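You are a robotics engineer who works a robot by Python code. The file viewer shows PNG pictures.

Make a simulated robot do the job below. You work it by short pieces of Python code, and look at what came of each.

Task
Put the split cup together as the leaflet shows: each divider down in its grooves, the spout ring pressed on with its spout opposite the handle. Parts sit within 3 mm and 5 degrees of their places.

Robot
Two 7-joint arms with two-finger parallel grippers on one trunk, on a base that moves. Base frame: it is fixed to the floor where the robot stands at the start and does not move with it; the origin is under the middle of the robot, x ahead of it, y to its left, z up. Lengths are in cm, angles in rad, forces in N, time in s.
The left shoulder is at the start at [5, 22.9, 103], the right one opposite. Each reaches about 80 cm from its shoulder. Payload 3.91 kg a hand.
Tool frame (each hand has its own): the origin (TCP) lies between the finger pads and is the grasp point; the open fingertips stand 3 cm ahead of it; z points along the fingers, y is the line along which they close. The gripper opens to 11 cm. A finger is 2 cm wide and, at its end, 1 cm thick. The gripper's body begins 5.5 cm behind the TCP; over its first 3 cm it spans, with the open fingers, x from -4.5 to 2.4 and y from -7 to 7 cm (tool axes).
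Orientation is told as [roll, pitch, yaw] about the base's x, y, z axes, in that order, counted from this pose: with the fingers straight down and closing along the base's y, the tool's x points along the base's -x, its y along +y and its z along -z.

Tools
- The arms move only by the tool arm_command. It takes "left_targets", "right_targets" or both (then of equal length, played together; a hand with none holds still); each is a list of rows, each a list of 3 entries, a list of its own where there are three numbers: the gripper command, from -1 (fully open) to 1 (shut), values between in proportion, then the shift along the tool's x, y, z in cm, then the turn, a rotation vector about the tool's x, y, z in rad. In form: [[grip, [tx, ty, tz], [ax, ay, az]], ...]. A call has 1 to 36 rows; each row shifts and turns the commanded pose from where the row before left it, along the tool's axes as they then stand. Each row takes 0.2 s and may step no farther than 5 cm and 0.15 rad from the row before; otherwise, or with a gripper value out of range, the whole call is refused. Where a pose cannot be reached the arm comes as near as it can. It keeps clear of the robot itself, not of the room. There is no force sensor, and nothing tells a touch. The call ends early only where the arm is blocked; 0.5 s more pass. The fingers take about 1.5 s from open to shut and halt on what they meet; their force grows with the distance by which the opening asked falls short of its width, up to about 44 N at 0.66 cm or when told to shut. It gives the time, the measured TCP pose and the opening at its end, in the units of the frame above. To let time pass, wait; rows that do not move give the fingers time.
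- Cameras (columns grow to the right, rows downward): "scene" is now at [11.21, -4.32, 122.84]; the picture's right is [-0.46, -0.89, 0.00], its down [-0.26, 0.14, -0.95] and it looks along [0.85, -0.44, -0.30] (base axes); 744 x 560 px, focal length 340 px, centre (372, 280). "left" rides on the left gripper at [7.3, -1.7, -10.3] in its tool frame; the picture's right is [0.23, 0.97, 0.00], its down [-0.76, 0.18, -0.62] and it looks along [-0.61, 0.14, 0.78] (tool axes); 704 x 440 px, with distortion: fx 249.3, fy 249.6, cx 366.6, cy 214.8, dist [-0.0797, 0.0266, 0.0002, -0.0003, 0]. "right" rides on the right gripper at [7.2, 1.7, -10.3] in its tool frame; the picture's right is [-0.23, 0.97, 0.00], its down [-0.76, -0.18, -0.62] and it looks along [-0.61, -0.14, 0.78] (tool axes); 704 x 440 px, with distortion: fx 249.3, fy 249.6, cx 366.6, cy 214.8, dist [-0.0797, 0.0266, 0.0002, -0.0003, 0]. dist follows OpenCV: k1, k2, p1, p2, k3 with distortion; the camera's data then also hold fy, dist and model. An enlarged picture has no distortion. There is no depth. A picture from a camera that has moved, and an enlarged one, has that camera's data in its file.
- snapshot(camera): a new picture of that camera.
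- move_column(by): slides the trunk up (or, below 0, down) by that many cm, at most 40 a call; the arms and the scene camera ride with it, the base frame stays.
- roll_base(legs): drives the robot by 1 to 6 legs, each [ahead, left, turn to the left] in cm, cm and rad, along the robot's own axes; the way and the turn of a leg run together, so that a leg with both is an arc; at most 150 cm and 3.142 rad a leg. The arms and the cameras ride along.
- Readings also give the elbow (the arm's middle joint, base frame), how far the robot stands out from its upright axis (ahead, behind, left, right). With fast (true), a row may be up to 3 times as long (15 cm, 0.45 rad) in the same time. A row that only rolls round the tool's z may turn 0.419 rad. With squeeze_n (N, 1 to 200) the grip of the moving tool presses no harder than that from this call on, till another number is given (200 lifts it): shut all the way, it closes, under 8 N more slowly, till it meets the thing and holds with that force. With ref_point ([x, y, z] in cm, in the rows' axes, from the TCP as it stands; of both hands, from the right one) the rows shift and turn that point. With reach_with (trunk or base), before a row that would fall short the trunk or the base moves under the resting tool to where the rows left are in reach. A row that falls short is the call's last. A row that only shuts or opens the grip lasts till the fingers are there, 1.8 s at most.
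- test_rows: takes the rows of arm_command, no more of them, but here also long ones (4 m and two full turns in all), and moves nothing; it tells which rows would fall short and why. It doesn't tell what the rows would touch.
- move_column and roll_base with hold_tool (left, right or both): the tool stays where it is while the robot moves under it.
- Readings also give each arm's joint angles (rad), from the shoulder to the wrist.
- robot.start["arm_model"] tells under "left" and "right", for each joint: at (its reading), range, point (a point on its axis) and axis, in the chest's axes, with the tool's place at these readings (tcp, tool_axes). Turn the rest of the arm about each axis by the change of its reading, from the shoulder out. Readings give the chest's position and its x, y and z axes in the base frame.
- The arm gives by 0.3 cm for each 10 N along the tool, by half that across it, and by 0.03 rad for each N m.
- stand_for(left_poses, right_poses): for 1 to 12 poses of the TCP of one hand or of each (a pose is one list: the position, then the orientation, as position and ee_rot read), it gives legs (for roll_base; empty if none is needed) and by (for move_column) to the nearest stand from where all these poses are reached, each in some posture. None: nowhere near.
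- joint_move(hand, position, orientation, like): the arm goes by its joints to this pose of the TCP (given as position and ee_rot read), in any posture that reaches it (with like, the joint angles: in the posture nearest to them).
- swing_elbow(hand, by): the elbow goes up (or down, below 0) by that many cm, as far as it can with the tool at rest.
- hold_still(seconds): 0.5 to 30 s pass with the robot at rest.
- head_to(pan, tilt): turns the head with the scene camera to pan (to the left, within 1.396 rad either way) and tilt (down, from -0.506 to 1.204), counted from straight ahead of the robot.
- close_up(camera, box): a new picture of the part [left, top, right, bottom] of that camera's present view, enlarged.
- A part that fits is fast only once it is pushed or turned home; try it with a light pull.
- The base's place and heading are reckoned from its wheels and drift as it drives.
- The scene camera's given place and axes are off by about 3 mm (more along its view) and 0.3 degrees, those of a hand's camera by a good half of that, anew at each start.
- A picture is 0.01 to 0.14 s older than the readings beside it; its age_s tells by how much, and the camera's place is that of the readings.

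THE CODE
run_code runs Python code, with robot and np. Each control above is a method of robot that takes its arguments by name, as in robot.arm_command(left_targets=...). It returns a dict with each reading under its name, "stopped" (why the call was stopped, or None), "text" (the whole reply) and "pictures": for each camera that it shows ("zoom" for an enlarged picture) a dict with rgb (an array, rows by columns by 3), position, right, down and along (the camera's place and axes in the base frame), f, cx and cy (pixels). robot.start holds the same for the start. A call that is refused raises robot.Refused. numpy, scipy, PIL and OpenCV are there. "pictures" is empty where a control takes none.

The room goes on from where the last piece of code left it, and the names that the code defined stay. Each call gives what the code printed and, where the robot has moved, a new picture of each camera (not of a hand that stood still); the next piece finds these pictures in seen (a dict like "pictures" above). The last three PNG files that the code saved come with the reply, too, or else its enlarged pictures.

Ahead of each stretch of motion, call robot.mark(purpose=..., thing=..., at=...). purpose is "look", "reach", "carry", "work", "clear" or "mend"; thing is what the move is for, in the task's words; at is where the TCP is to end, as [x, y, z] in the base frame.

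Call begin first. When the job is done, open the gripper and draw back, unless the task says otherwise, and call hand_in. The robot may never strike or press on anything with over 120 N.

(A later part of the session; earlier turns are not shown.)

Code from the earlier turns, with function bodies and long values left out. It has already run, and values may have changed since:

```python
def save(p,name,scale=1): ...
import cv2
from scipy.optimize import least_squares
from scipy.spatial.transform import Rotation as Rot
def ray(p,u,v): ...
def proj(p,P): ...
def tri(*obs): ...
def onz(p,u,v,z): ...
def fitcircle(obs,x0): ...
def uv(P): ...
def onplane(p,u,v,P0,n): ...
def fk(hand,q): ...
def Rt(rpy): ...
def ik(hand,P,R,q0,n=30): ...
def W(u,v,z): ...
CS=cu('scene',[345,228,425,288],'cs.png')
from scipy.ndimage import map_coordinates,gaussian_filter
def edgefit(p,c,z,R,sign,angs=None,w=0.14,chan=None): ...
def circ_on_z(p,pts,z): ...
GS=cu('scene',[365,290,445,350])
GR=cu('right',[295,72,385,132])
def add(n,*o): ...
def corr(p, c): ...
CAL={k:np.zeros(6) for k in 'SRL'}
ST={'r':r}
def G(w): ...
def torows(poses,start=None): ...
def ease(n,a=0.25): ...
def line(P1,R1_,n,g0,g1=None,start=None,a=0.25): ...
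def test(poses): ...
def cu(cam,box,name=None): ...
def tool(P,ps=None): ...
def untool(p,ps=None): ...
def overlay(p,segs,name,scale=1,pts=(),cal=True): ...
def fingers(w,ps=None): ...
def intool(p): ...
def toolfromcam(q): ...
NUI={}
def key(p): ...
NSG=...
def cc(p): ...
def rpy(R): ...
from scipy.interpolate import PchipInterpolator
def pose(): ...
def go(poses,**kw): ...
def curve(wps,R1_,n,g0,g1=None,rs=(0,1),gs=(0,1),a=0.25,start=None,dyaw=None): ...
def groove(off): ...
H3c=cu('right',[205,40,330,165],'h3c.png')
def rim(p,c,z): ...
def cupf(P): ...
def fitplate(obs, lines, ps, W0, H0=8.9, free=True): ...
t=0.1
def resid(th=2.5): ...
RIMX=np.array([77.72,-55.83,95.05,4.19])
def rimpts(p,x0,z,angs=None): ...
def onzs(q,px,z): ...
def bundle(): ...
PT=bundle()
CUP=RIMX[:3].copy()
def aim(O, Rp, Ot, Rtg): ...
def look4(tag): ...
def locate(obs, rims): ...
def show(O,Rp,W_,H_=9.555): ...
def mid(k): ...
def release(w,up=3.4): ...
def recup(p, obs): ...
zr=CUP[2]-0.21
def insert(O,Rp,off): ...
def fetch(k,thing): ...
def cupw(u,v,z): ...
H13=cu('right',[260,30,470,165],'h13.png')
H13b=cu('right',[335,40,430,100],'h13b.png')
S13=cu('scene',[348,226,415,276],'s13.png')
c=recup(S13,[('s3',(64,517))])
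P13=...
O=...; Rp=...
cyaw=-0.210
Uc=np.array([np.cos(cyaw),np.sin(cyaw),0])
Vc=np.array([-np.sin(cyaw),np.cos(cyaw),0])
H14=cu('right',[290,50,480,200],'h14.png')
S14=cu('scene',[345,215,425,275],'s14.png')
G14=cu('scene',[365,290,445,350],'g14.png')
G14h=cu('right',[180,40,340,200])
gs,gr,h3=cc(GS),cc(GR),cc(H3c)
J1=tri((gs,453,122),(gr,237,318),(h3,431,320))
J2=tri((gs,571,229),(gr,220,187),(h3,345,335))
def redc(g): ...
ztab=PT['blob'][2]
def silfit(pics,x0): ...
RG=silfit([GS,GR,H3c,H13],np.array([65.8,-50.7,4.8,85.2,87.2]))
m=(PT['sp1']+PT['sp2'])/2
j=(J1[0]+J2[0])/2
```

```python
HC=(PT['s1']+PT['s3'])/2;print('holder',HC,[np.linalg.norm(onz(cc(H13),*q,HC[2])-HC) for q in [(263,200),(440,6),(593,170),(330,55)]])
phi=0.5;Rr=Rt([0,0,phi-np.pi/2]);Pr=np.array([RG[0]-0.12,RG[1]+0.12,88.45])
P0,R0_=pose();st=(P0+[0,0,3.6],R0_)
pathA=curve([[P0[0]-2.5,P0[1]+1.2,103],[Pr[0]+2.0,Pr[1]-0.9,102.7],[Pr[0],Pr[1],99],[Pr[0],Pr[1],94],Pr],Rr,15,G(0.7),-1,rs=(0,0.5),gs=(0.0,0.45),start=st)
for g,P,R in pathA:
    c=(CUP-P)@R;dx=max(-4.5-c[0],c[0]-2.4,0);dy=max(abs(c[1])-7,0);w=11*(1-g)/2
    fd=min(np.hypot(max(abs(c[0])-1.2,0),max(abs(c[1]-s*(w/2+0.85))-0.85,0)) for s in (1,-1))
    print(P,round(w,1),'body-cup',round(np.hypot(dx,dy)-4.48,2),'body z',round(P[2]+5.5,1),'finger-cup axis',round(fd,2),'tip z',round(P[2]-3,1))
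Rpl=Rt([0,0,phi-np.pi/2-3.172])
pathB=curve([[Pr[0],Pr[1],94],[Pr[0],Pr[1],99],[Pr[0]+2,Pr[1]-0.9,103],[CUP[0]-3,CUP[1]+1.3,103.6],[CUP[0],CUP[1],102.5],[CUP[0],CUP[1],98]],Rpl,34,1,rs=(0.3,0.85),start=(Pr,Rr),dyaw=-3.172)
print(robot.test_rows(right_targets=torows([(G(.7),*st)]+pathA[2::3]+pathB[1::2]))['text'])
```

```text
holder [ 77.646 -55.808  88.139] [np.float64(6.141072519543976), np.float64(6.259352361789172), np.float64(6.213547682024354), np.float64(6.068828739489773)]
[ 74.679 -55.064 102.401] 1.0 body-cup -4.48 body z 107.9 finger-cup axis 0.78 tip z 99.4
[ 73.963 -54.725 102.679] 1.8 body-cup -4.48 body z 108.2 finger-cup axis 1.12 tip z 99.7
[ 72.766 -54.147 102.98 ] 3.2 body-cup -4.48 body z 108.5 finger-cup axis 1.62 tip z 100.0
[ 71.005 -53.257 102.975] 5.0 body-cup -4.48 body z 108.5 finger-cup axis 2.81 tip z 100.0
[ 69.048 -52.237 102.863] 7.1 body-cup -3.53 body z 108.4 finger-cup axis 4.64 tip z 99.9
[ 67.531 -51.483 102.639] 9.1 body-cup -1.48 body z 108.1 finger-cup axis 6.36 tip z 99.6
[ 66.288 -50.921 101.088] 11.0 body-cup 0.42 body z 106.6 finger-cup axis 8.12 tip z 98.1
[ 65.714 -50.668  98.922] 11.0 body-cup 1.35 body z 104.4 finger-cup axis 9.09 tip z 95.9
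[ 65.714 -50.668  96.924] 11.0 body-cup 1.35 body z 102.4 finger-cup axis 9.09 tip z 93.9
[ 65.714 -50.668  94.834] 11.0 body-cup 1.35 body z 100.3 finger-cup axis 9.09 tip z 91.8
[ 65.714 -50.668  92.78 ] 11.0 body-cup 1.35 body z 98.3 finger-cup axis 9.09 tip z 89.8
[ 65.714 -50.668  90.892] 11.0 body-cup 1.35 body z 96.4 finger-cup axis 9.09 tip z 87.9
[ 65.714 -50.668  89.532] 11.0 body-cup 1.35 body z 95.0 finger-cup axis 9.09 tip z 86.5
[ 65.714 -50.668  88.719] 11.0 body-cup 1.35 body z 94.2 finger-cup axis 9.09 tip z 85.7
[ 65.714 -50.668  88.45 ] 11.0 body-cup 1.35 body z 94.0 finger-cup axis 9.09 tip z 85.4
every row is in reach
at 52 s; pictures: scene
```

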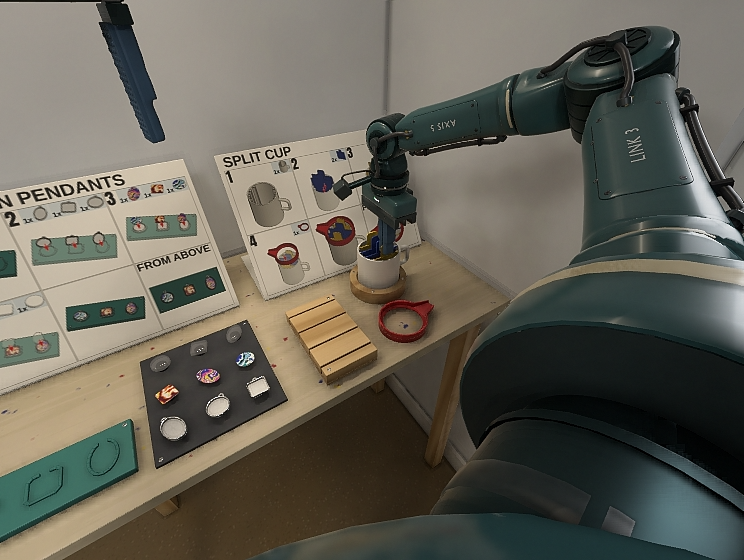

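```python
ST['thing']='second yellow divider'
r=release(0.7,3.6)
P0,_=pose()
robot.mark(purpose='reach',thing='spout ring',at=list(Pr))
r=go(curve([[P0[0]-2.5,P0[1]+1.2,103],[Pr[0]+2.0,Pr[1]-0.9,102.7],[Pr[0],Pr[1],99],[Pr[0],Pr[1],95],[Pr[0],Pr[1],92]],Rr,14,G(0.7),-1,rs=(0,0.6),gs=(0.0,0.5)))
H15=cu('right',[220,60,540,260],'h15.png');S15=cu('scene',[335,215,495,350],'s15.png')
```

```text
stopped None t 52.9 pos [75.01, -55.23, 102.5] rot [0.011, -0.002, -1.788] open 0.67 q [-0.756, 2.115, 0.466, 1.429, -1.122, 1.283, -1.237] elbow [45.75, -56.58, 128.92]
  target [ 74.92  -55.177 102.304] [ 0.007  0.003 -1.789]
stopped None t 56.1 pos [65.79, -50.7, 92.2] rot [0.001, -0.004, -1.071] open 11.0 q [-0.693, 1.845, 0.314, 1.888, -1.487, 1.131, -1.634] elbow [40.16, -60.49, 123.42]
  target [ 65.714 -50.668  92.   ] [ 0.     0.    -1.071]
at 56 s; pictures: scene, right, h15.png, s15.png
```

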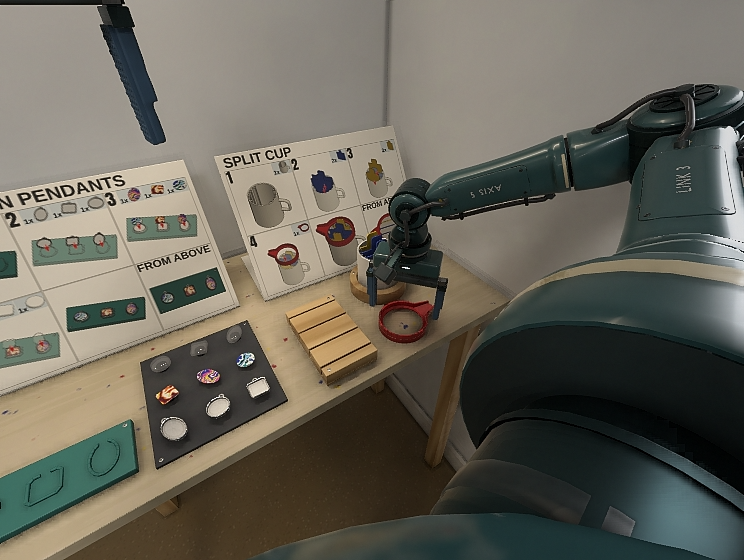

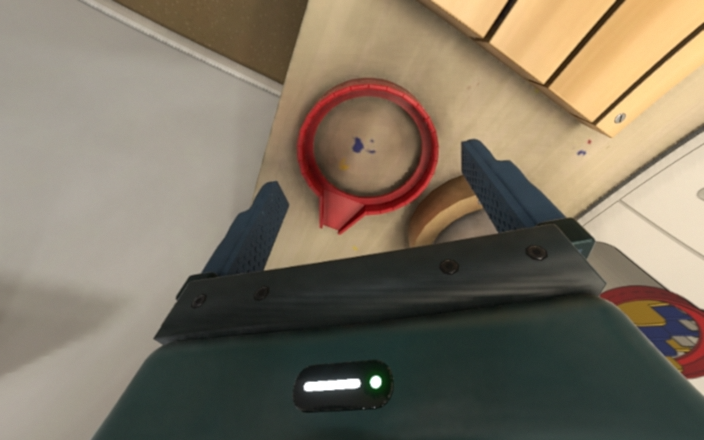

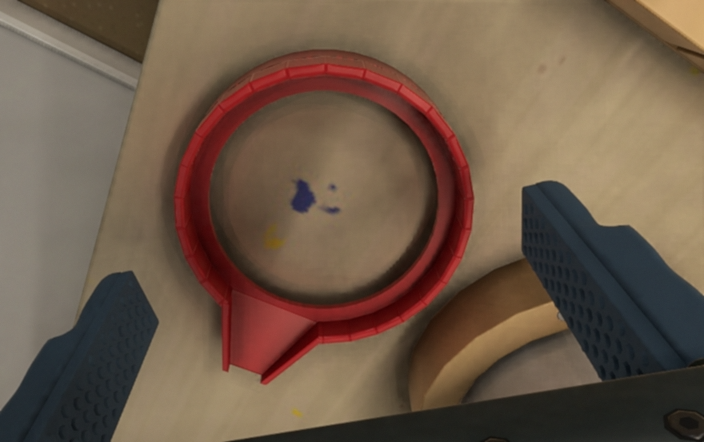

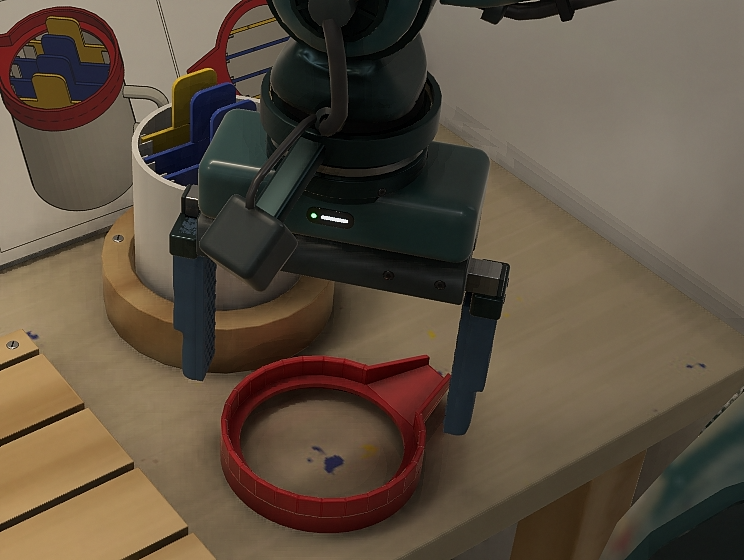

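```python
def redcontour(p,th=0.17,step=8,inner=False):
    g=gaussian_filter(p['rgb'].astype(float),[0.7,0.7,0]);m=((g[...,0]-g[...,1])/(g.sum(2)+1)>th).astype(np.uint8)
    cs=[c[:,0,:].astype(float) for c in cv2.findContours(m,cv2.RETR_LIST,cv2.CHAIN_APPROX_NONE)[0] if len(c)>80];cs=np.concatenate(cs)[::step]
    return cs[(cs[:,0]>2)&(cs[:,1]>2)&(cs[:,0]<m.shape[1]-3)&(cs[:,1]<m.shape[0]-3)]
def ringres(q,cs,O,R,dims):
    # ring frame: origin in the middle of the bottom face, z up; returns distance to outer silhouette, to hole silhouette, and the angle
    Ro,Hh,Rh,z1,z2=dims
    l=dict(q);l['position']=(q['position']-O)@R
    for k in ('right','down','along'): l[k]=q[k]@R
    A_=onzs(l,cs,0)[:,:2];B_=onzs(l,cs,Hh)[:,:2];D=B_-A_;s=np.clip(-(A_*D).sum(1)/(D*D).sum(1),0,1);N=A_+D*s[:,None]
    eo=np.linalg.norm(N,axis=1)-Ro
    eh=np.maximum(np.linalg.norm(onzs(l,cs,z1)[:,:2],axis=1),np.linalg.norm(onzs(l,cs,z2)[:,:2],axis=1))
    eh=eh-Rh
    return eo,eh,np.arctan2(N[:,1],N[:,0])
# ring dimensions from the views on the table
views=[GS,GR,H3c,H15];data=[];dims=np.array([4.755,2.15,3.88,0.8,1.0]);Rs=Rot.from_rotvec([0,0,-1.75]).as_matrix();O0=np.array([RG[0],RG[1],85.14])
P15=locate([(H15,'blob',(303,197)),(H15,'sp1',(225,371)),(H15,'sp2',(264,382))],[])
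for p in views:
    cs=redcontour(p);eo,eh,an=ringres(cc(p),cs,O0,Rs,dims);data.append((cc(p),cs[(np.abs(eo)<0.25)&(np.abs(an)>0.6)],cs[np.abs(eh)<0.2]))
def f(x):
    out=[]
    for i,(q,co,ch) in enumerate(data):
        O=O0+[x[5+2*i],x[6+2*i],0];out+=[ringres(q,co,O,Rs,x[:5])[0],ringres(q,ch,O,Rs,x[:5])[1]]
    return np.concatenate(out)
s=least_squares(f,np.r_[dims,np.zeros(8)],loss='soft_l1',f_scale=0.015);print(s.x,np.median(np.abs(s.fun)));DIM=s.x[:5]
print('ring in tool',tool(O0+[*s.x[-2:],0],P15))
```

```text
nui [-0.024  0.048  0.005 -0.001 -0.    -0.   ] max res 0.6050463935820963
tool [ 65.778 -50.675  92.329] [ 0.002 -0.004 -1.071]
[ 4.777  2.121  3.892  0.69   1.064  0.013 -0.024 -0.015 -0.032 -0.013 -0.025 -0.014 -0.008] 0.014583598111989282
ring in tool [-0.099 -0.038  7.19 ]
at 56 s; pictures: none, as the robot has not moved
```

```python
P0,R0_=pose();Pg=P0+R0_@np.array([-0.1,-0.04,3.8])
r=go(line(Pg,R0_,4,-1)+[(1,Pg,R0_)],squeeze_n=40)
H16=cu('right',[220,70,540,270],'h16.png');S16=cu('scene',[350,270,470,360],'s16.png')
```

```text
stopped None t 58.3 pos [66.01, -51.07, 88.36] rot [0.001, -0.003, -1.071] open 9.49 q [-0.846, 1.904, 0.323, 1.845, -1.491, 0.984, -1.625] elbow [42.08, -59.94, 123.78]
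  target [ 65.726 -50.775  88.2  ] [ 0.     0.    -1.071]
at 58 s; pictures: scene, right, h16.png, s16.png
```

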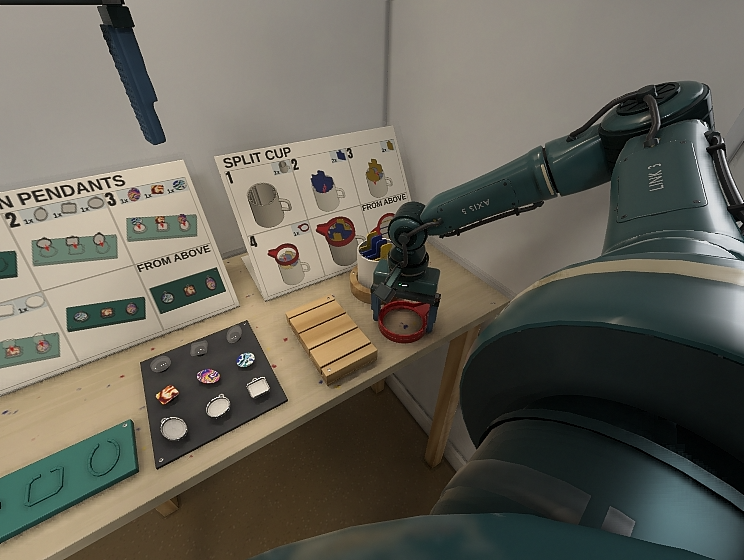

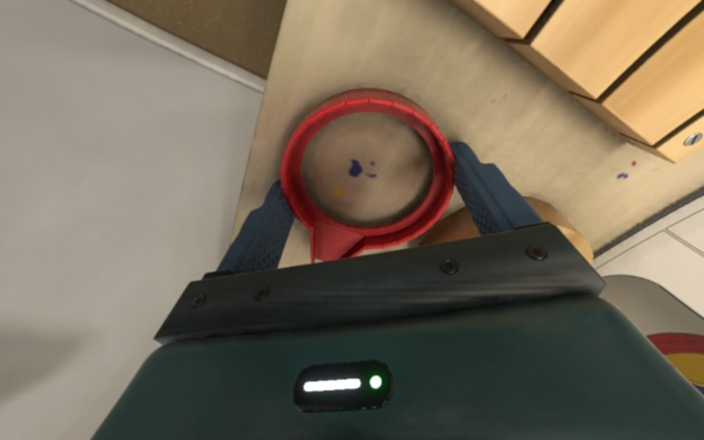

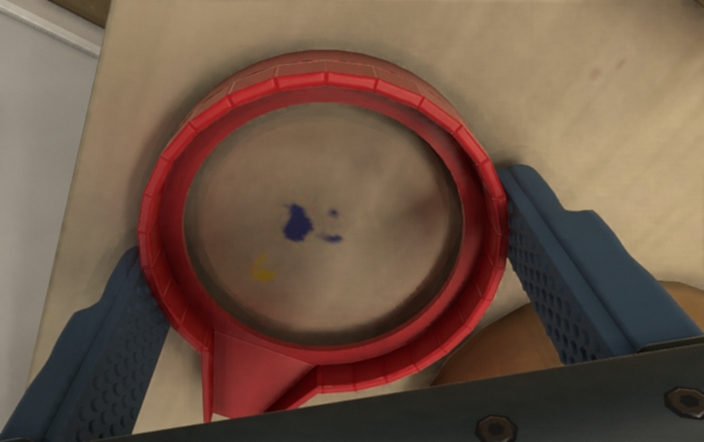

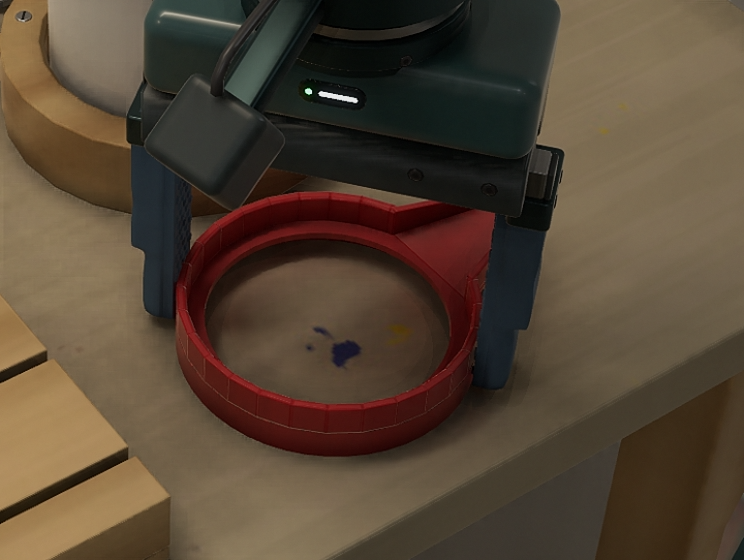

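```python
P0,R0_=pose();T=np.array([CUP[0]-0.15,CUP[1]+0.1,99.3]);d=T-P0
N=31;tt=np.arange(1,N+1)/N
kn=[0,0.08,0.2,0.36,0.5,0.66,0.8,0.9,1.0]
fr=PchipInterpolator(kn,[0,0,0,0.03,0.25,0.7,0.97,1,1])(tt);zz=PchipInterpolator(kn,[P0[2],P0[2]+2.0,96.5,102.2,103,103,102.3,100.6,T[2]])(tt)
ro=np.r_[np.zeros(4),ease(26,0.15),1]
dy=-3.172
path=[(1,np.array([P0[0]+d[0]*a,P0[1]+d[1]*a,z]),Rot.from_rotvec([0,0,dy*k]).as_matrix()@R0_) for a,z,k in zip(fr,zz,ro)]
rows=torows(path);print(max(np.linalg.norm(q[2]) for q in rows),max(np.linalg.norm(q[1]) for q in rows))
print(np.c_[[np.hypot(*(p[1]-CUP)[:2]) for p in path],zz,ro*dy])
tx=robot.test_rows(right_targets=rows)['text'];print(tx)
if 'every row' in tx:
    robot.mark(purpose='carry',thing='spout ring',at=[T[0],T[1],97.6])
    r=go(path)
    H17=cu('right',[220,60,540,260],'h17.png');S17=cu('scene',[330,205,430,290],'s17.png')
```

```text
0.143529411764707 1.9193968289844179
[[ 12.915  88.817  -0.   ]
 [ 12.915  89.705  -0.   ]
 [ 12.915  90.859  -0.   ]
 [ 12.915  92.556  -0.   ]
 [ 12.915  94.475  -0.019]
 [ 12.915  96.211  -0.075]
 [ 12.903  97.641  -0.167]
 [ 12.859  99.087  -0.296]
 [ 12.783 100.417  -0.44 ]
 [ 12.681 101.485  -0.583]
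 [ 12.555 102.143  -0.727]
 [ 12.29  102.449  -0.87 ]
 [ 11.733 102.7    -1.014]
 [ 10.985 102.885  -1.157]
 [ 10.149 102.987  -1.301]
 [  9.277 103.     -1.444]
 [  8.17  103.     -1.588]
 [  6.909 103.     -1.731]
 [  5.627 103.     -1.875]
 [  4.46  103.     -2.018]
 [  3.477 102.985  -2.162]
 [  2.479 102.889  -2.306]
 [  1.561 102.72   -2.449]
 [  0.864 102.499  -2.593]
 [  0.52  102.24   -2.736]
 [  0.341 101.752  -2.88 ]
 [  0.22  101.114  -3.008]
 [  0.18  100.553  -3.099]
 [  0.18  100.097  -3.154]
 [  0.18   99.678  -3.172]
 [  0.18   99.3    -3.172]]
every row is in reach
stopped None t 65.0 pos [77.6, -56.02, 99.4] rot [0.001, -0.001, 2.043] open 9.49 q [-0.86, 2.288, 0.307, 1.283, -0.885, 1.129, 1.075] elbow [50.06, -53.54, 130.21]
  target [ 77.447 -55.762  99.3  ] [0.   0.   2.04]
at 65 s; pictures: scene, right, h17.png, s17.png
```

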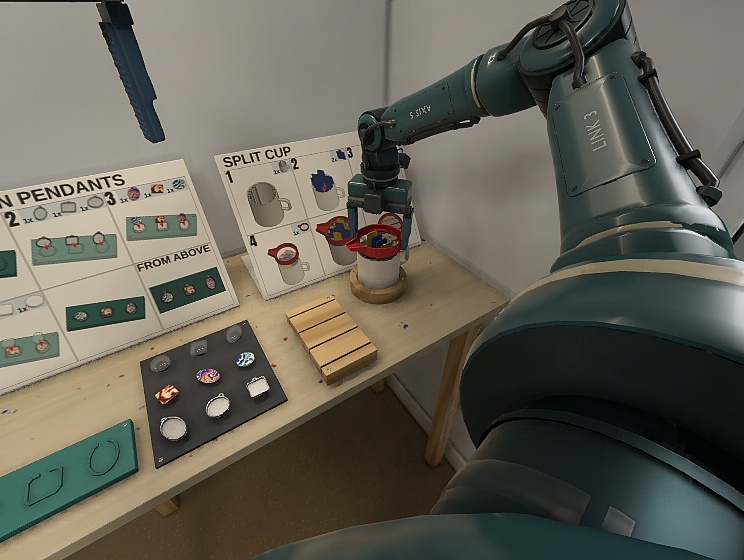

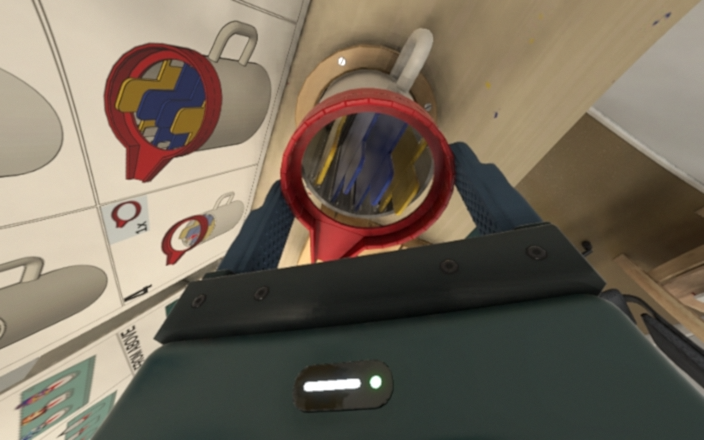

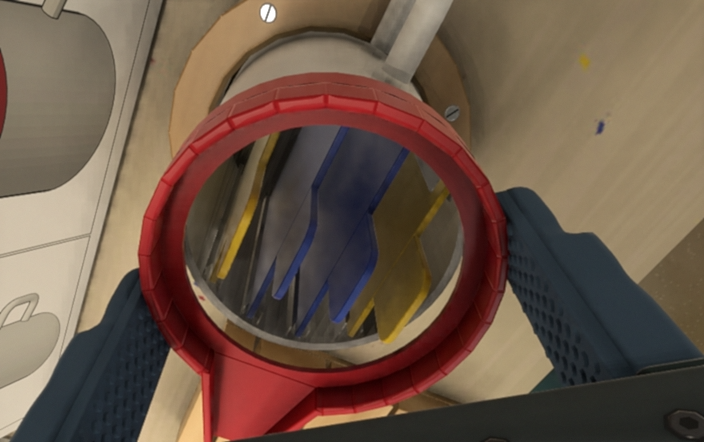

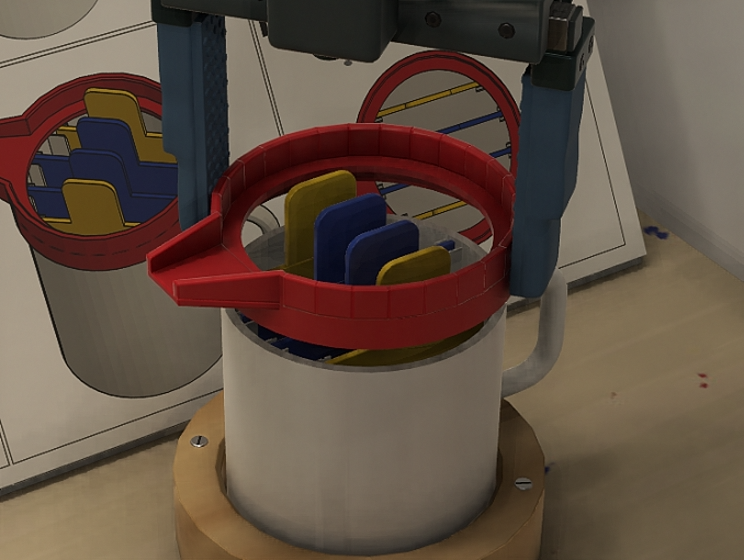

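```python
PT['ys'],e1=tri((gs,601,49),(gr,75,360),(h3,526,419));PT['bs'],e2=tri((gr,113,279),(h3,460,396),(cc(H13),209,392));PT['s4']=PT['s1']+PT['s3']-PT['s2'];print(PT['ys'],e1,PT['bs'],e2,PT['s4'])
locate([(S14,'s3',(81,531))],[]);c=recup(S14,[('s3',(81,531))]);print('cup at S14',c,CUP)
S17b=cu('scene',[340,215,415,272],'s17b.png');H17b=cu('right',[290,15,470,128],'h17b.png');H17c=cu('right',[290,150,450,250],'h17c.png')
```

```text
[ 67.521 -61.53   85.17 ] [0.01 0.02 0.02] [ 65.353 -59.301  85.169] [0.01 0.01 0.01] [ 80.695 -60.41   88.127]
nui [ 0.002  0.005  0.    -0.     0.    -0.   ] max res 0.17118630817235497
screw check [array([ 0.016, -0.007,  0.   ])]
[ 77.566 -55.817   4.189] 0.003995947800451205 93
cup at S14 [ 77.55 -55.81] [ 77.597 -55.862  95.125]
at 65 s; pictures: s17b.png, h17b.png, h17c.png
```

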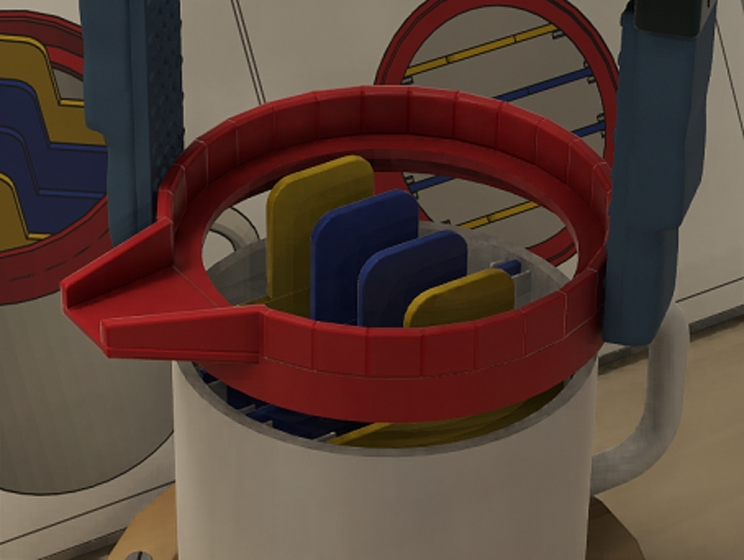

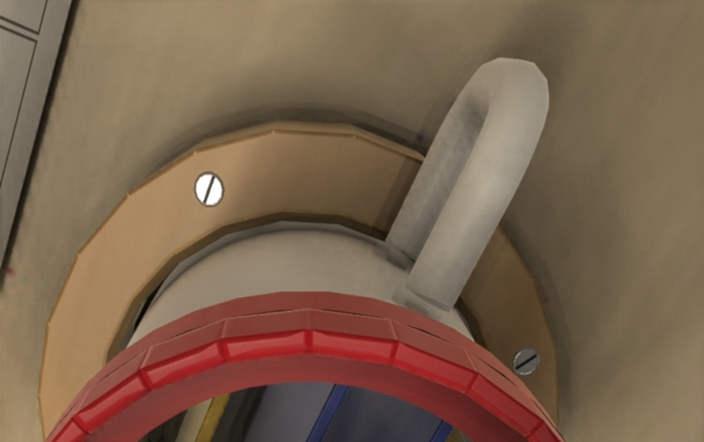

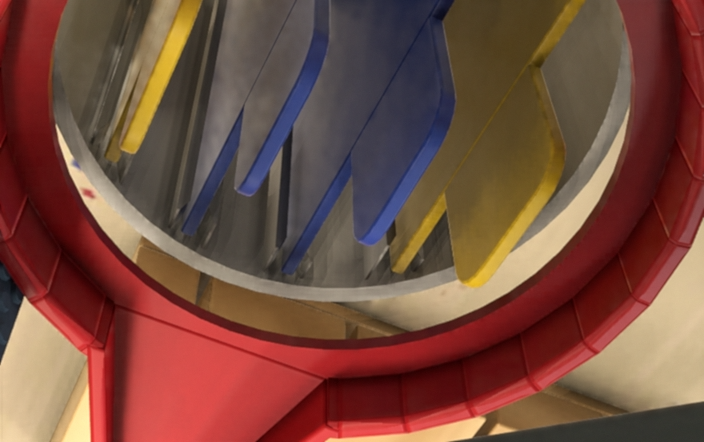

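```python
CUP[:2]=c;RIMX[:2]=c
def ringpose(x,O0,R0_): return O0+x[:3],Rot.from_rotvec(x[3:6]).as_matrix()@R0_
# spout points in the ring's frame
Ot=np.array([RG[0],RG[1]-0.02,85.14])
SP={n:(P-Ot)@Rs for n,P in dict(sp1=PT['sp1'],sp2=PT['sp2'],j1=J1[0],j2=J2[0]).items()};print(SP)
def fitring(hp,sp,pts,arcs,spts,O0,Rr0,show=True):
    kh,ks=key(hp[0]),key(sp[0]);x=np.zeros(20);x[18:]=CUP[:2]
    def cam(p,x): return corr(p,CAL[p['cam']]+(x[:6] if p['cam']=='R' else x[6:12]))
    cont={id(p):redcontour(p,step=10) for p in hp+sp}
    for th in (0.35,0.15,0.07):
        O,R=ringpose(x[12:18],O0,Rr0);sel=[]
        for p in hp+sp:
            cs=cont[id(p)];eo,eh,an=ringres(cam(p,x),cs,O,R,DIM);sel.append((p,cs[(np.abs(eo)<th)&(np.abs(an)>0.6)],cs[(np.abs(eh)<th)&(np.abs(eh)<np.abs(eo))]))
        def f(x):
            O,R=ringpose(x[12:18],O0,Rr0);out=[x[:6]/NSG['R']/1.3,x[6:12]/NSG['S'],(x[18:]-CUP[:2])/0.08]
            for p,co,ch in sel:
                q=cam(p,x);out+=[ringres(q,co,O,R,DIM)[0]/0.05,ringres(q,ch,O,R,DIM)[1]/0.05]
            for p,n,px in pts: out.append((proj(cam(p,x),PT[n])[0]-px)/2)
            for p,n,px in spts: out.append((proj(cam(p,x),O+R@SP[n])[0]-px)/4)
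            for p,rad,e in arcs:
                P=onzs(cam(p,x),np.array(e,float),CUP[2]);out.append((np.hypot(P[:,0]-x[18],P[:,1]-x[19])-rad)/0.03)
            return np.concatenate(out)
        s=least_squares(f,x,loss='soft_l1',x_scale='jac');x=s.x
    NUI[kh]=x[:6];NUI[ks]=x[6:12];O,R=ringpose(x[12:18],O0,Rr0)
    print('nui',x[:12],'cup',x[18:],'rms',np.sqrt((s.fun**2).mean()),[(len(a),len(b)) for _,a,b in sel])
    return O,R,x[18:]
arcH=edgefit(cc(H17c),CUP,CUP[2],4.49,1,angs=np.r_[np.linspace(0.6,2.1,14),np.linspace(2.8,3.3,5)],w=0.25)
arcS=edgefit(cc(S17b),CUP,CUP[2],4.49,1,angs=np.linspace(1.4,3.3,24),w=0.16)
print(arcH.T,arcS.T)
P0,R0_=pose()
Oi=P0+[0.15,-0.1,-3.2];Ri=Rot.from_rotvec([0,0,1.361]).as_matrix()
pts=[(H17b,'s4',(209,189)),(H17b,'s1',(526,362)),(H17,'ys',(586,61)),(H17,'bs',(600,127)),(S17,'s3',(199,442)),(S17,'s1',(523,484))]
spts=[(S17b,'sp1',(64,282)),(S17b,'sp2',(103,322)),(S17b,'j1',(262,310)),(S17b,'j2',(163,219))]
O,Rr_,c=fitring([H17],[S17b],pts,[(H17c,4.49,arcH),(S17b,4.49,arcS)],spts,Oi,Ri)
print('ring',O,'rel cup',O[:2]-c,O[2]-CUP[2],'euler',Rot.from_matrix(Rr_).as_euler('xyz'))
P17=toolfromcam(cc(H17));print(P17[0],rpy(P17[1]),tool(O,P17))
def circ(O,R,rad,z): a=np.linspace(0,2*np.pi,100);return O+np.c_[rad*np.cos(a),rad*np.sin(a),np.full(100,z)]@R.T
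Cc=np.array([*c,CUP[2]])
segs=[circ(O,Rr_,DIM[0],0),circ(O,Rr_,DIM[0],DIM[1]),circ(O,Rr_,DIM[2],DIM[4]),circ(Cc,np.eye(3),4.49,0)]
overlay(S17b,segs,'o1.png',1.4,[O+Rr_@v for v in SP.values()]);overlay(H17,segs,'o2.png',1.5,[O+Rr_@v for v in SP.values()])
print('plates',[cupf(onz(cc(H17c),*q,CUP[2]-0.1))[:2] for q in [(188,234),(289,273),(398,271)]],[cupf(onz(cc(H17b),*q,CUP[2]-0.1))[:2] for q in [(341,387),(444,423)]])
```

```text
{'sp1': array([ 7.125, -0.882,  2.229]), 'sp2': array([7.192, 0.827, 2.114]), 'j1': array([4.291, 1.996, 1.961]), 'j2': array([ 4.176, -1.875,  1.862])}
[[ 73.727  80.682 114.62  150.676 198.655 262.757 317.434 347.567 375.695 405.301 562.679 584.588 603.669 619.502 612.159]
 [160.056 189.211 204.244 248.897 284.267 285.37  309.419 307.526 295.64  294.343 210.068 185.265 157.793 127.842  94.163]] [[208.173 218.329 231.034 243.46  257.764 273.167 288.974 306.23  323.292 341.066 359.345 377.595 395.942 414.277 432.197 449.958 466.943 483.606 499.255
  514.51  527.911 540.96  553.098 563.577]
 [402.285 410.829 418.238 425.87  432.407 438.108 443.498 447.202 451.16  453.969 455.248 456.305 456.81  456.257 454.156 451.85  448.22  444.247 439.195
  433.827 427.102 420.266 412.941 404.864]]
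nui [-0.111  0.028  0.108  0.003 -0.     0.001 -0.003 -0.001  0.005 -0.    -0.     0.   ] cup [ 77.613 -55.808] rms 1.1398827651681949 [(69, 56), (76, 19)]
ring [ 77.591 -55.902  96.117] rel cup [-0.022 -0.094] 0.992164803001117 euler [-0.004 -0.002  1.346]
[ 77.561 -55.847  99.324] [0.003 0.    2.044] [ 0.061 -0.013  3.206]
plates [array([0.956, 3.855]), array([-0.911,  3.87 ]), array([-2.583,  3.01 ])] [array([ 0.928, -3.228]), array([-0.837, -3.462])]
at 65 s; pictures: o1.png, o2.png
```

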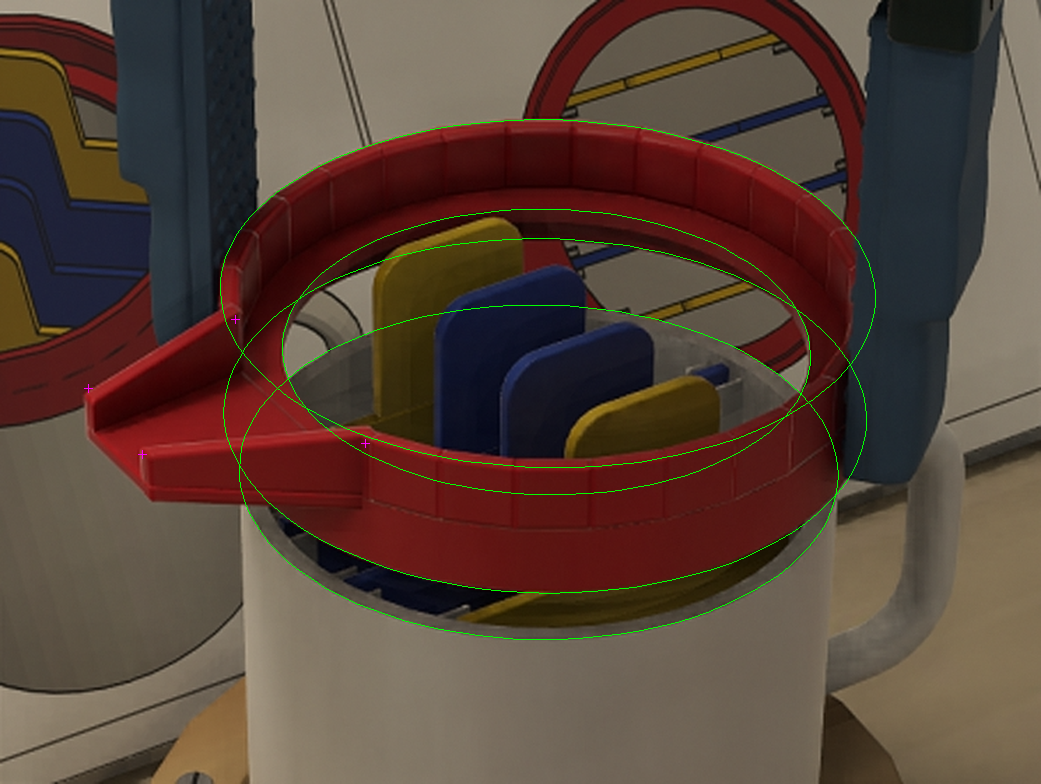

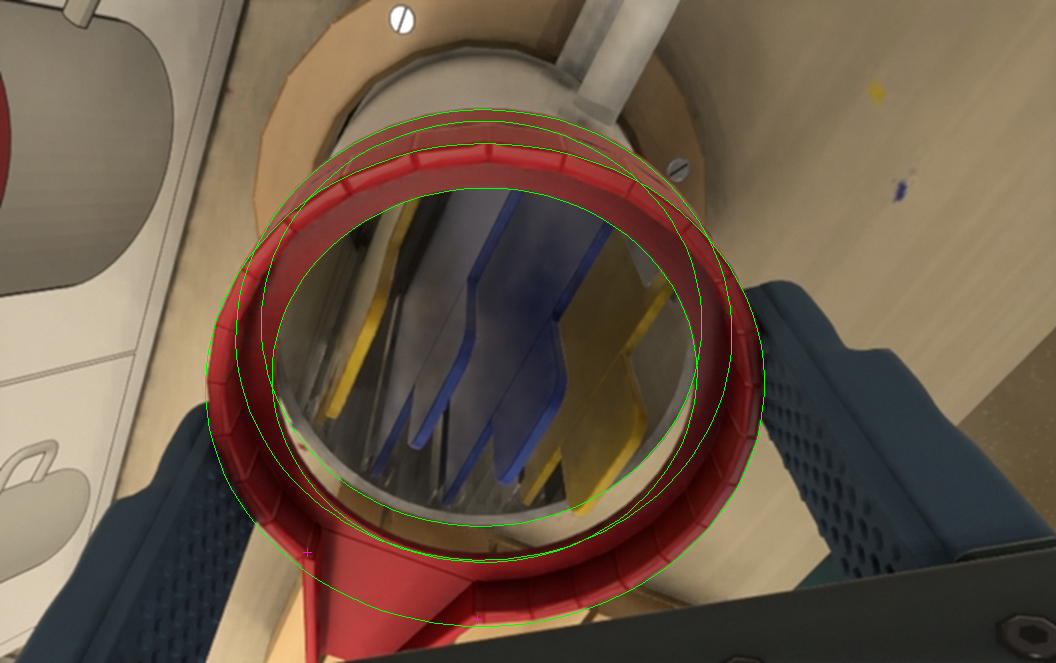

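```python
CUP[:2]=c
arcH=edgefit(cc(H17c),CUP,CUP[2],4.49,1,angs=np.r_[np.linspace(0.7,2.1,20),np.linspace(2.75,3.2,8)],w=0.12,chan=lambda g:g[...,0]-g[...,2])
arcHi=edgefit(cc(H17c),CUP,CUP[2],4.184,1,angs=np.r_[np.linspace(0.7,2.1,20),np.linspace(2.75,3.2,8)],w=0.12)
for e in (arcH,arcHi):
    P=onzs(cc(H17c),e,CUP[2]);print(np.hypot(P[:,0]-c[0],P[:,1]-c[1]))
print(rim(CS,CUP,CUP[2]), circ_on_z(cc(CS),edgefit(cc(CS),[77.65,-55.8],CUP[2],4.49,-1),CUP[2]))
O,Rr_,c=fitring([H17],[S17b],pts,[(H17c,4.49,arcH),(H17c,4.184,arcHi),(S17b,4.49,arcS)],spts[:2],Oi,Ri)
print('ring',O,'rel cup',O[:2]-c,O[2]-CUP[2],'euler',Rot.from_matrix(Rr_).as_euler('xyz'))
P17=toolfromcam(cc(H17));print(P17[0],rpy(P17[1]),tool(O,P17))
# handle direction from the hand picture
print([cupf(onz(cc(H17b),*q,CUP[2]-1.2)) for q in [(431,298),(503,160),(517,100)]])
```

```text
[4.417 4.409 4.413 4.413 4.426 4.426 4.447 4.43  4.443 4.434 4.439 4.434 4.426 4.434 4.464 4.451 4.464 4.456 4.477 4.49  4.486 4.499 4.486 4.499 4.494 4.507]
[4.12  4.107 4.115 4.111 4.111 4.115 4.111 4.12  4.111 4.12  4.12  4.115 4.124 4.133 4.128 4.128 4.145 4.137 4.154 4.145 4.193 4.188 4.201 4.197 4.201 4.197
 4.21 ]
(array([ 77.652, -55.795,   4.186]), np.float64(0.005106207249347516), 120) (array([ 77.652, -55.797,   4.489]), np.float64(0.005127525974299552))
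nui [-0.076  0.048  0.094  0.003 -0.002 -0.     0.009 -0.004 -0.001  0.    -0.     0.   ] cup [ 77.595 -55.843] rms 0.4845937408381636 [(68, 55), (76, 18)]
ring [ 77.579 -55.902  96.133] rel cup [-0.017 -0.059] 1.0079819054412695 euler [-0.004 -0.002  1.355]
[ 77.554 -55.845  99.345] [0.001 0.001 2.043] [0.058 0.001 3.212]
[array([ 0.018, -4.826, -1.2  ]), array([ 0.025, -6.887, -1.2  ]), array([ 0.25 , -7.575, -1.2  ])]
at 65 s; pictures: none, as the robot has not moved
```

```python
CUP[:2]=c;RIMX[:2]=c
Rtg=Rot.from_rotvec([0,0,cyaw+np.pi/2]).as_matrix()
Pa,Ra=aim(O,Rr_,CUP+[0,0,-0.65],Rtg);print(Pa,rpy(Ra));P0,_=pose()
path=[(1,np.array([Pa[0],Pa[1],P0[2]-0.35]),Ra)];path+=line(Pa,Ra,5,1,start=path[-1][1:])
r=go(path)
H18=cu('right',[220,60,540,260],'h18.png');S18=cu('scene',[330,205,430,290],'s18.png');S18b=cu('scene',[340,222,415,279],'s18b.png')
```

```text
[ 77.476 -55.701  97.642] [ 0.004 -0.001  2.046]
stopped None t 66.4 pos [77.71, -55.83, 97.8] rot [0.001, -0.001, 2.043] open 9.49 q [-0.899, 2.29, 0.311, 1.281, -0.883, 1.094, 1.075] elbow [50.57, -53.88, 129.48]
  target [ 77.476 -55.701  97.642] [ 0.004 -0.001  2.046]
at 66 s; pictures: scene, right, h18.png, s18.png, s18b.png
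```

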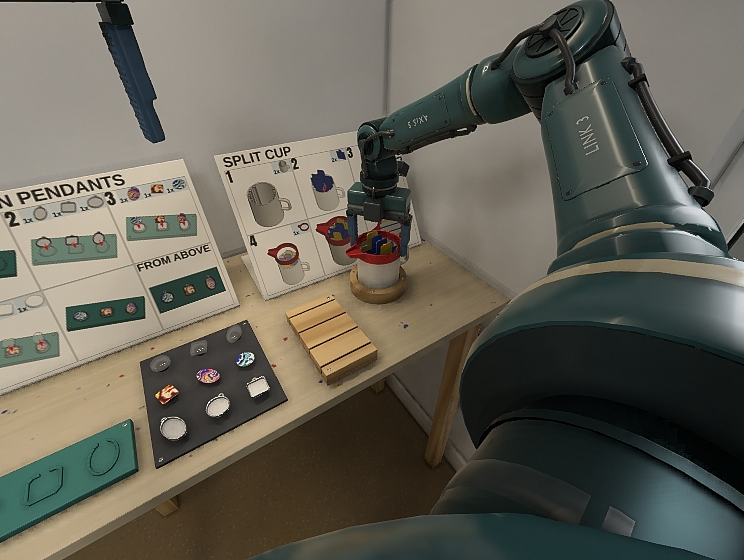

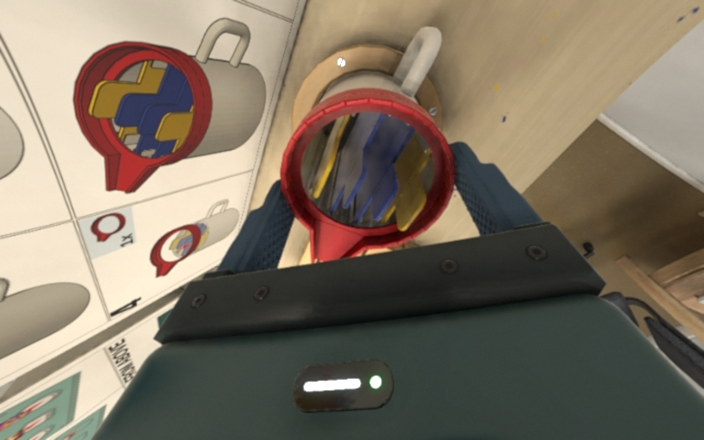

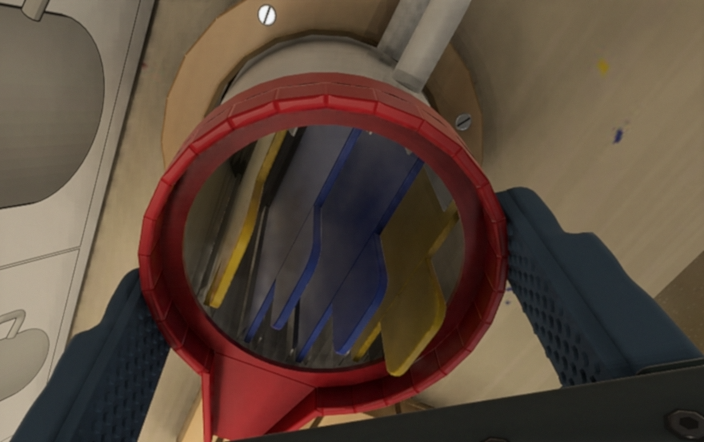

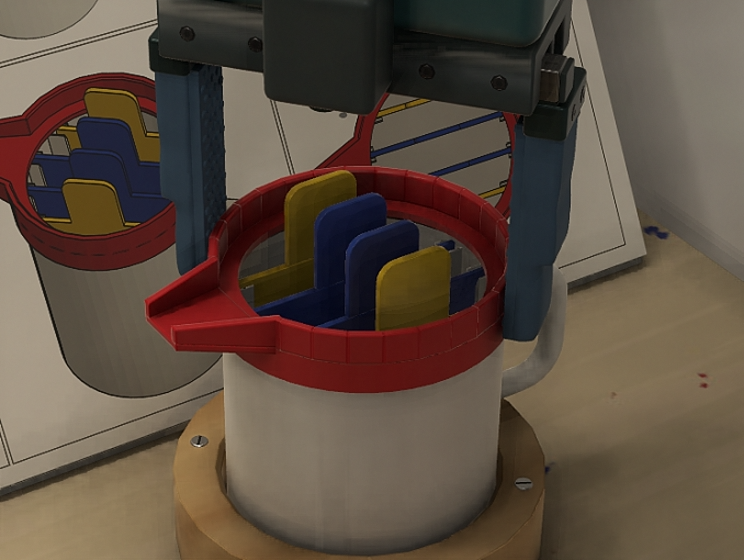

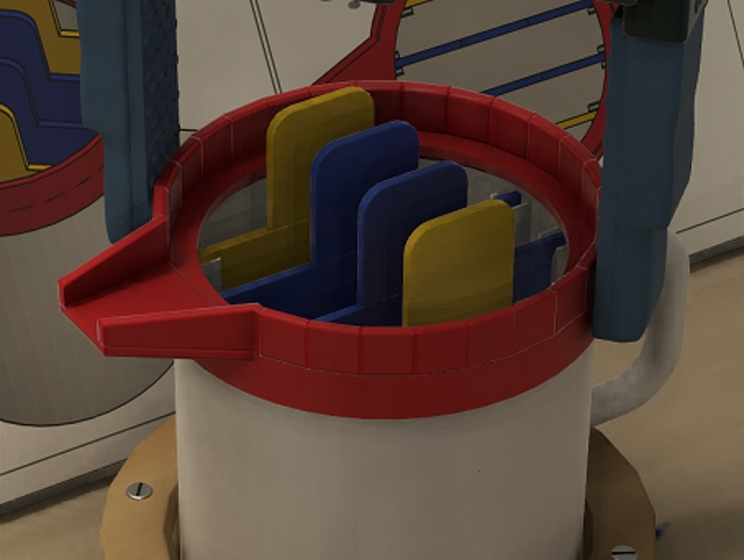

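```python
def ringnow(h,sb,pts,spts):
    O_,R_,_=fitring([h],[sb],pts,[],spts,CUP+[0,0,-0.7],Rtg)
    ps=toolfromcam(cc(h));print('ring rel cup',O_-CUP,'euler',Rot.from_matrix(R_).as_euler('xyz'),'tool',ps[0],'ring in tool',tool(O_,ps));return O_,R_
ringnow(H18,S18b,[(H18,'s4',(267,15)),(H18,'s1',(464,122)),(H18,'ys',(603,67)),(H18,'bs',(618,135)),(S18,'s3',(199,442)),(S18,'s1',(523,484))],[(S18b,'sp1',(60,279)),(S18b,'sp2',(100,321))])
P0,R0_=pose();Pp=P0+[0,0,-1.05]
robot.mark(purpose='work',thing='spout ring',at=list(Pp))
r=go(line(Pp,R0_,4,1)+[(1,Pp,R0_)])
H19=cu('right',[220,60,540,260],'h19.png');S19=cu('scene',[330,205,430,290],'s19.png');S19b=cu('scene',[340,222,415,279],'s19b.png')
```

```text
nui [-0.003  0.012  0.075  0.002  0.001  0.002 -0.003 -0.003 -0.006 -0.    -0.     0.   ] cup [ 77.595 -55.843] rms 0.5327909917867945 [(74, 58), (69, 10)]
ring rel cup [ 0.061  0.068 -0.552] euler [ 0.    -0.003  1.355] tool [ 77.623 -55.72   97.788] ring in tool [ 0.058 -0.016  3.215]
stopped None t 67.5 pos [77.74, -55.75, 97.54] rot [0.002, -0.001, 2.045] open 9.49 q [-0.911, 2.292, 0.314, 1.274, -0.878, 1.091, 1.07] elbow [50.5, -53.75, 129.17]
  target [ 77.476 -55.701  96.592] [ 0.004 -0.001  2.046]
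at 68 s; pictures: scene, h19.png, s19.png, s19b.png
```

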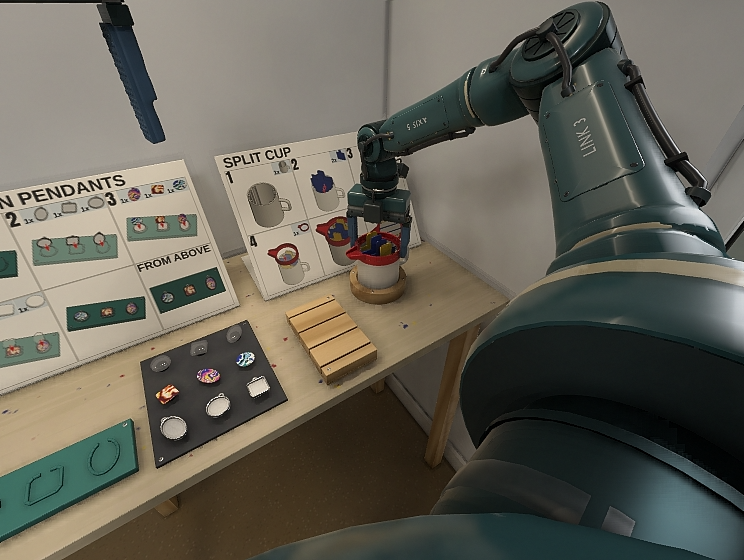

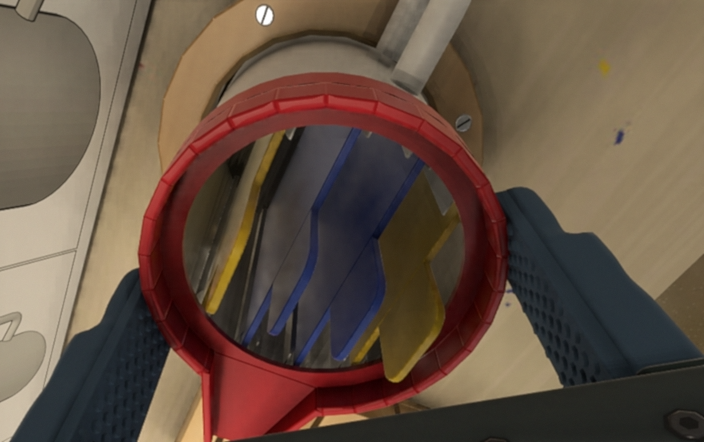

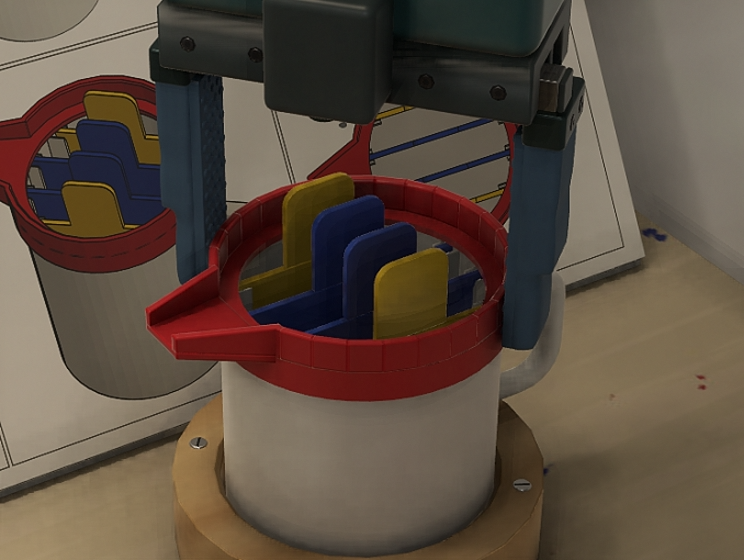

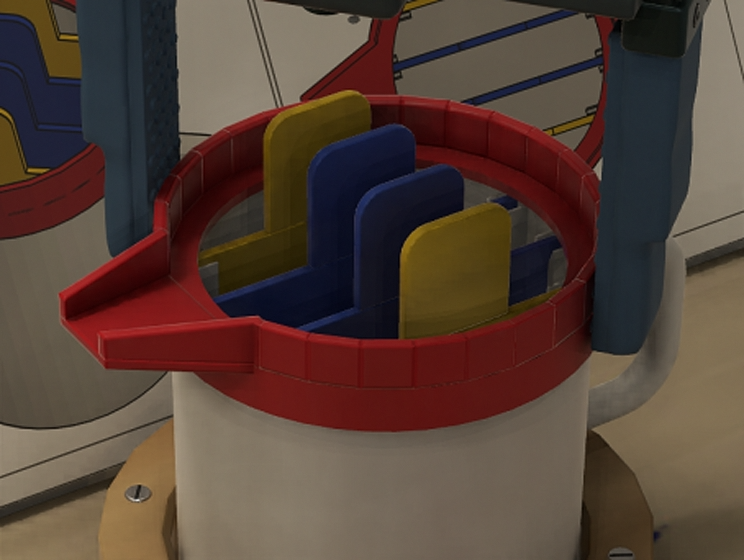

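```python
ringnow(H19,S19b,[(H19,'s4',(265,15)),(H19,'s1',(464,123)),(H19,'ys',(604,68)),(H19,'bs',(620,136)),(S19,'s3',(198,443)),(S19,'s1',(522,485))],[(S19b,'sp1',(61,293)),(S19b,'sp2',(100,334))])
P0,R0_=pose();Pp=P0+[0,0,0.8+0.45]
robot.mark(purpose='work',thing='spout ring (light pull to try the fit)',at=list(Pp))
r=go(line(Pp,R0_,4,1))
H20=cu('right',[220,60,540,260],'h20.png');S20=cu('scene',[330,205,430,290],'s20.png');S20b=cu('scene',[340,222,415,279],'s20b.png')
```

```text
nui [-0.017  0.011  0.059  0.002  0.001  0.002 -0.005  0.004 -0.007 -0.    -0.     0.   ] cup [ 77.595 -55.843] rms 0.5451752440516756 [(75, 54), (71, 12)]
ring rel cup [ 0.019  0.066 -0.81 ] euler [ 0.001 -0.005  1.354] tool [ 77.59  -55.727  97.539] ring in tool [ 0.059 -0.014  3.224]
stopped None t 68.7 pos [77.75, -55.94, 97.81] rot [0.002, -0.003, 2.044] open 9.49 q [-0.906, 2.278, 0.332, 1.281, -0.902, 1.103, 1.082] elbow [50.53, -54.11, 129.39]
  target [ 77.476 -55.701  97.842] [ 0.004 -0.001  2.046]
at 69 s; pictures: scene, h20.png, s20.png, s20b.png
```

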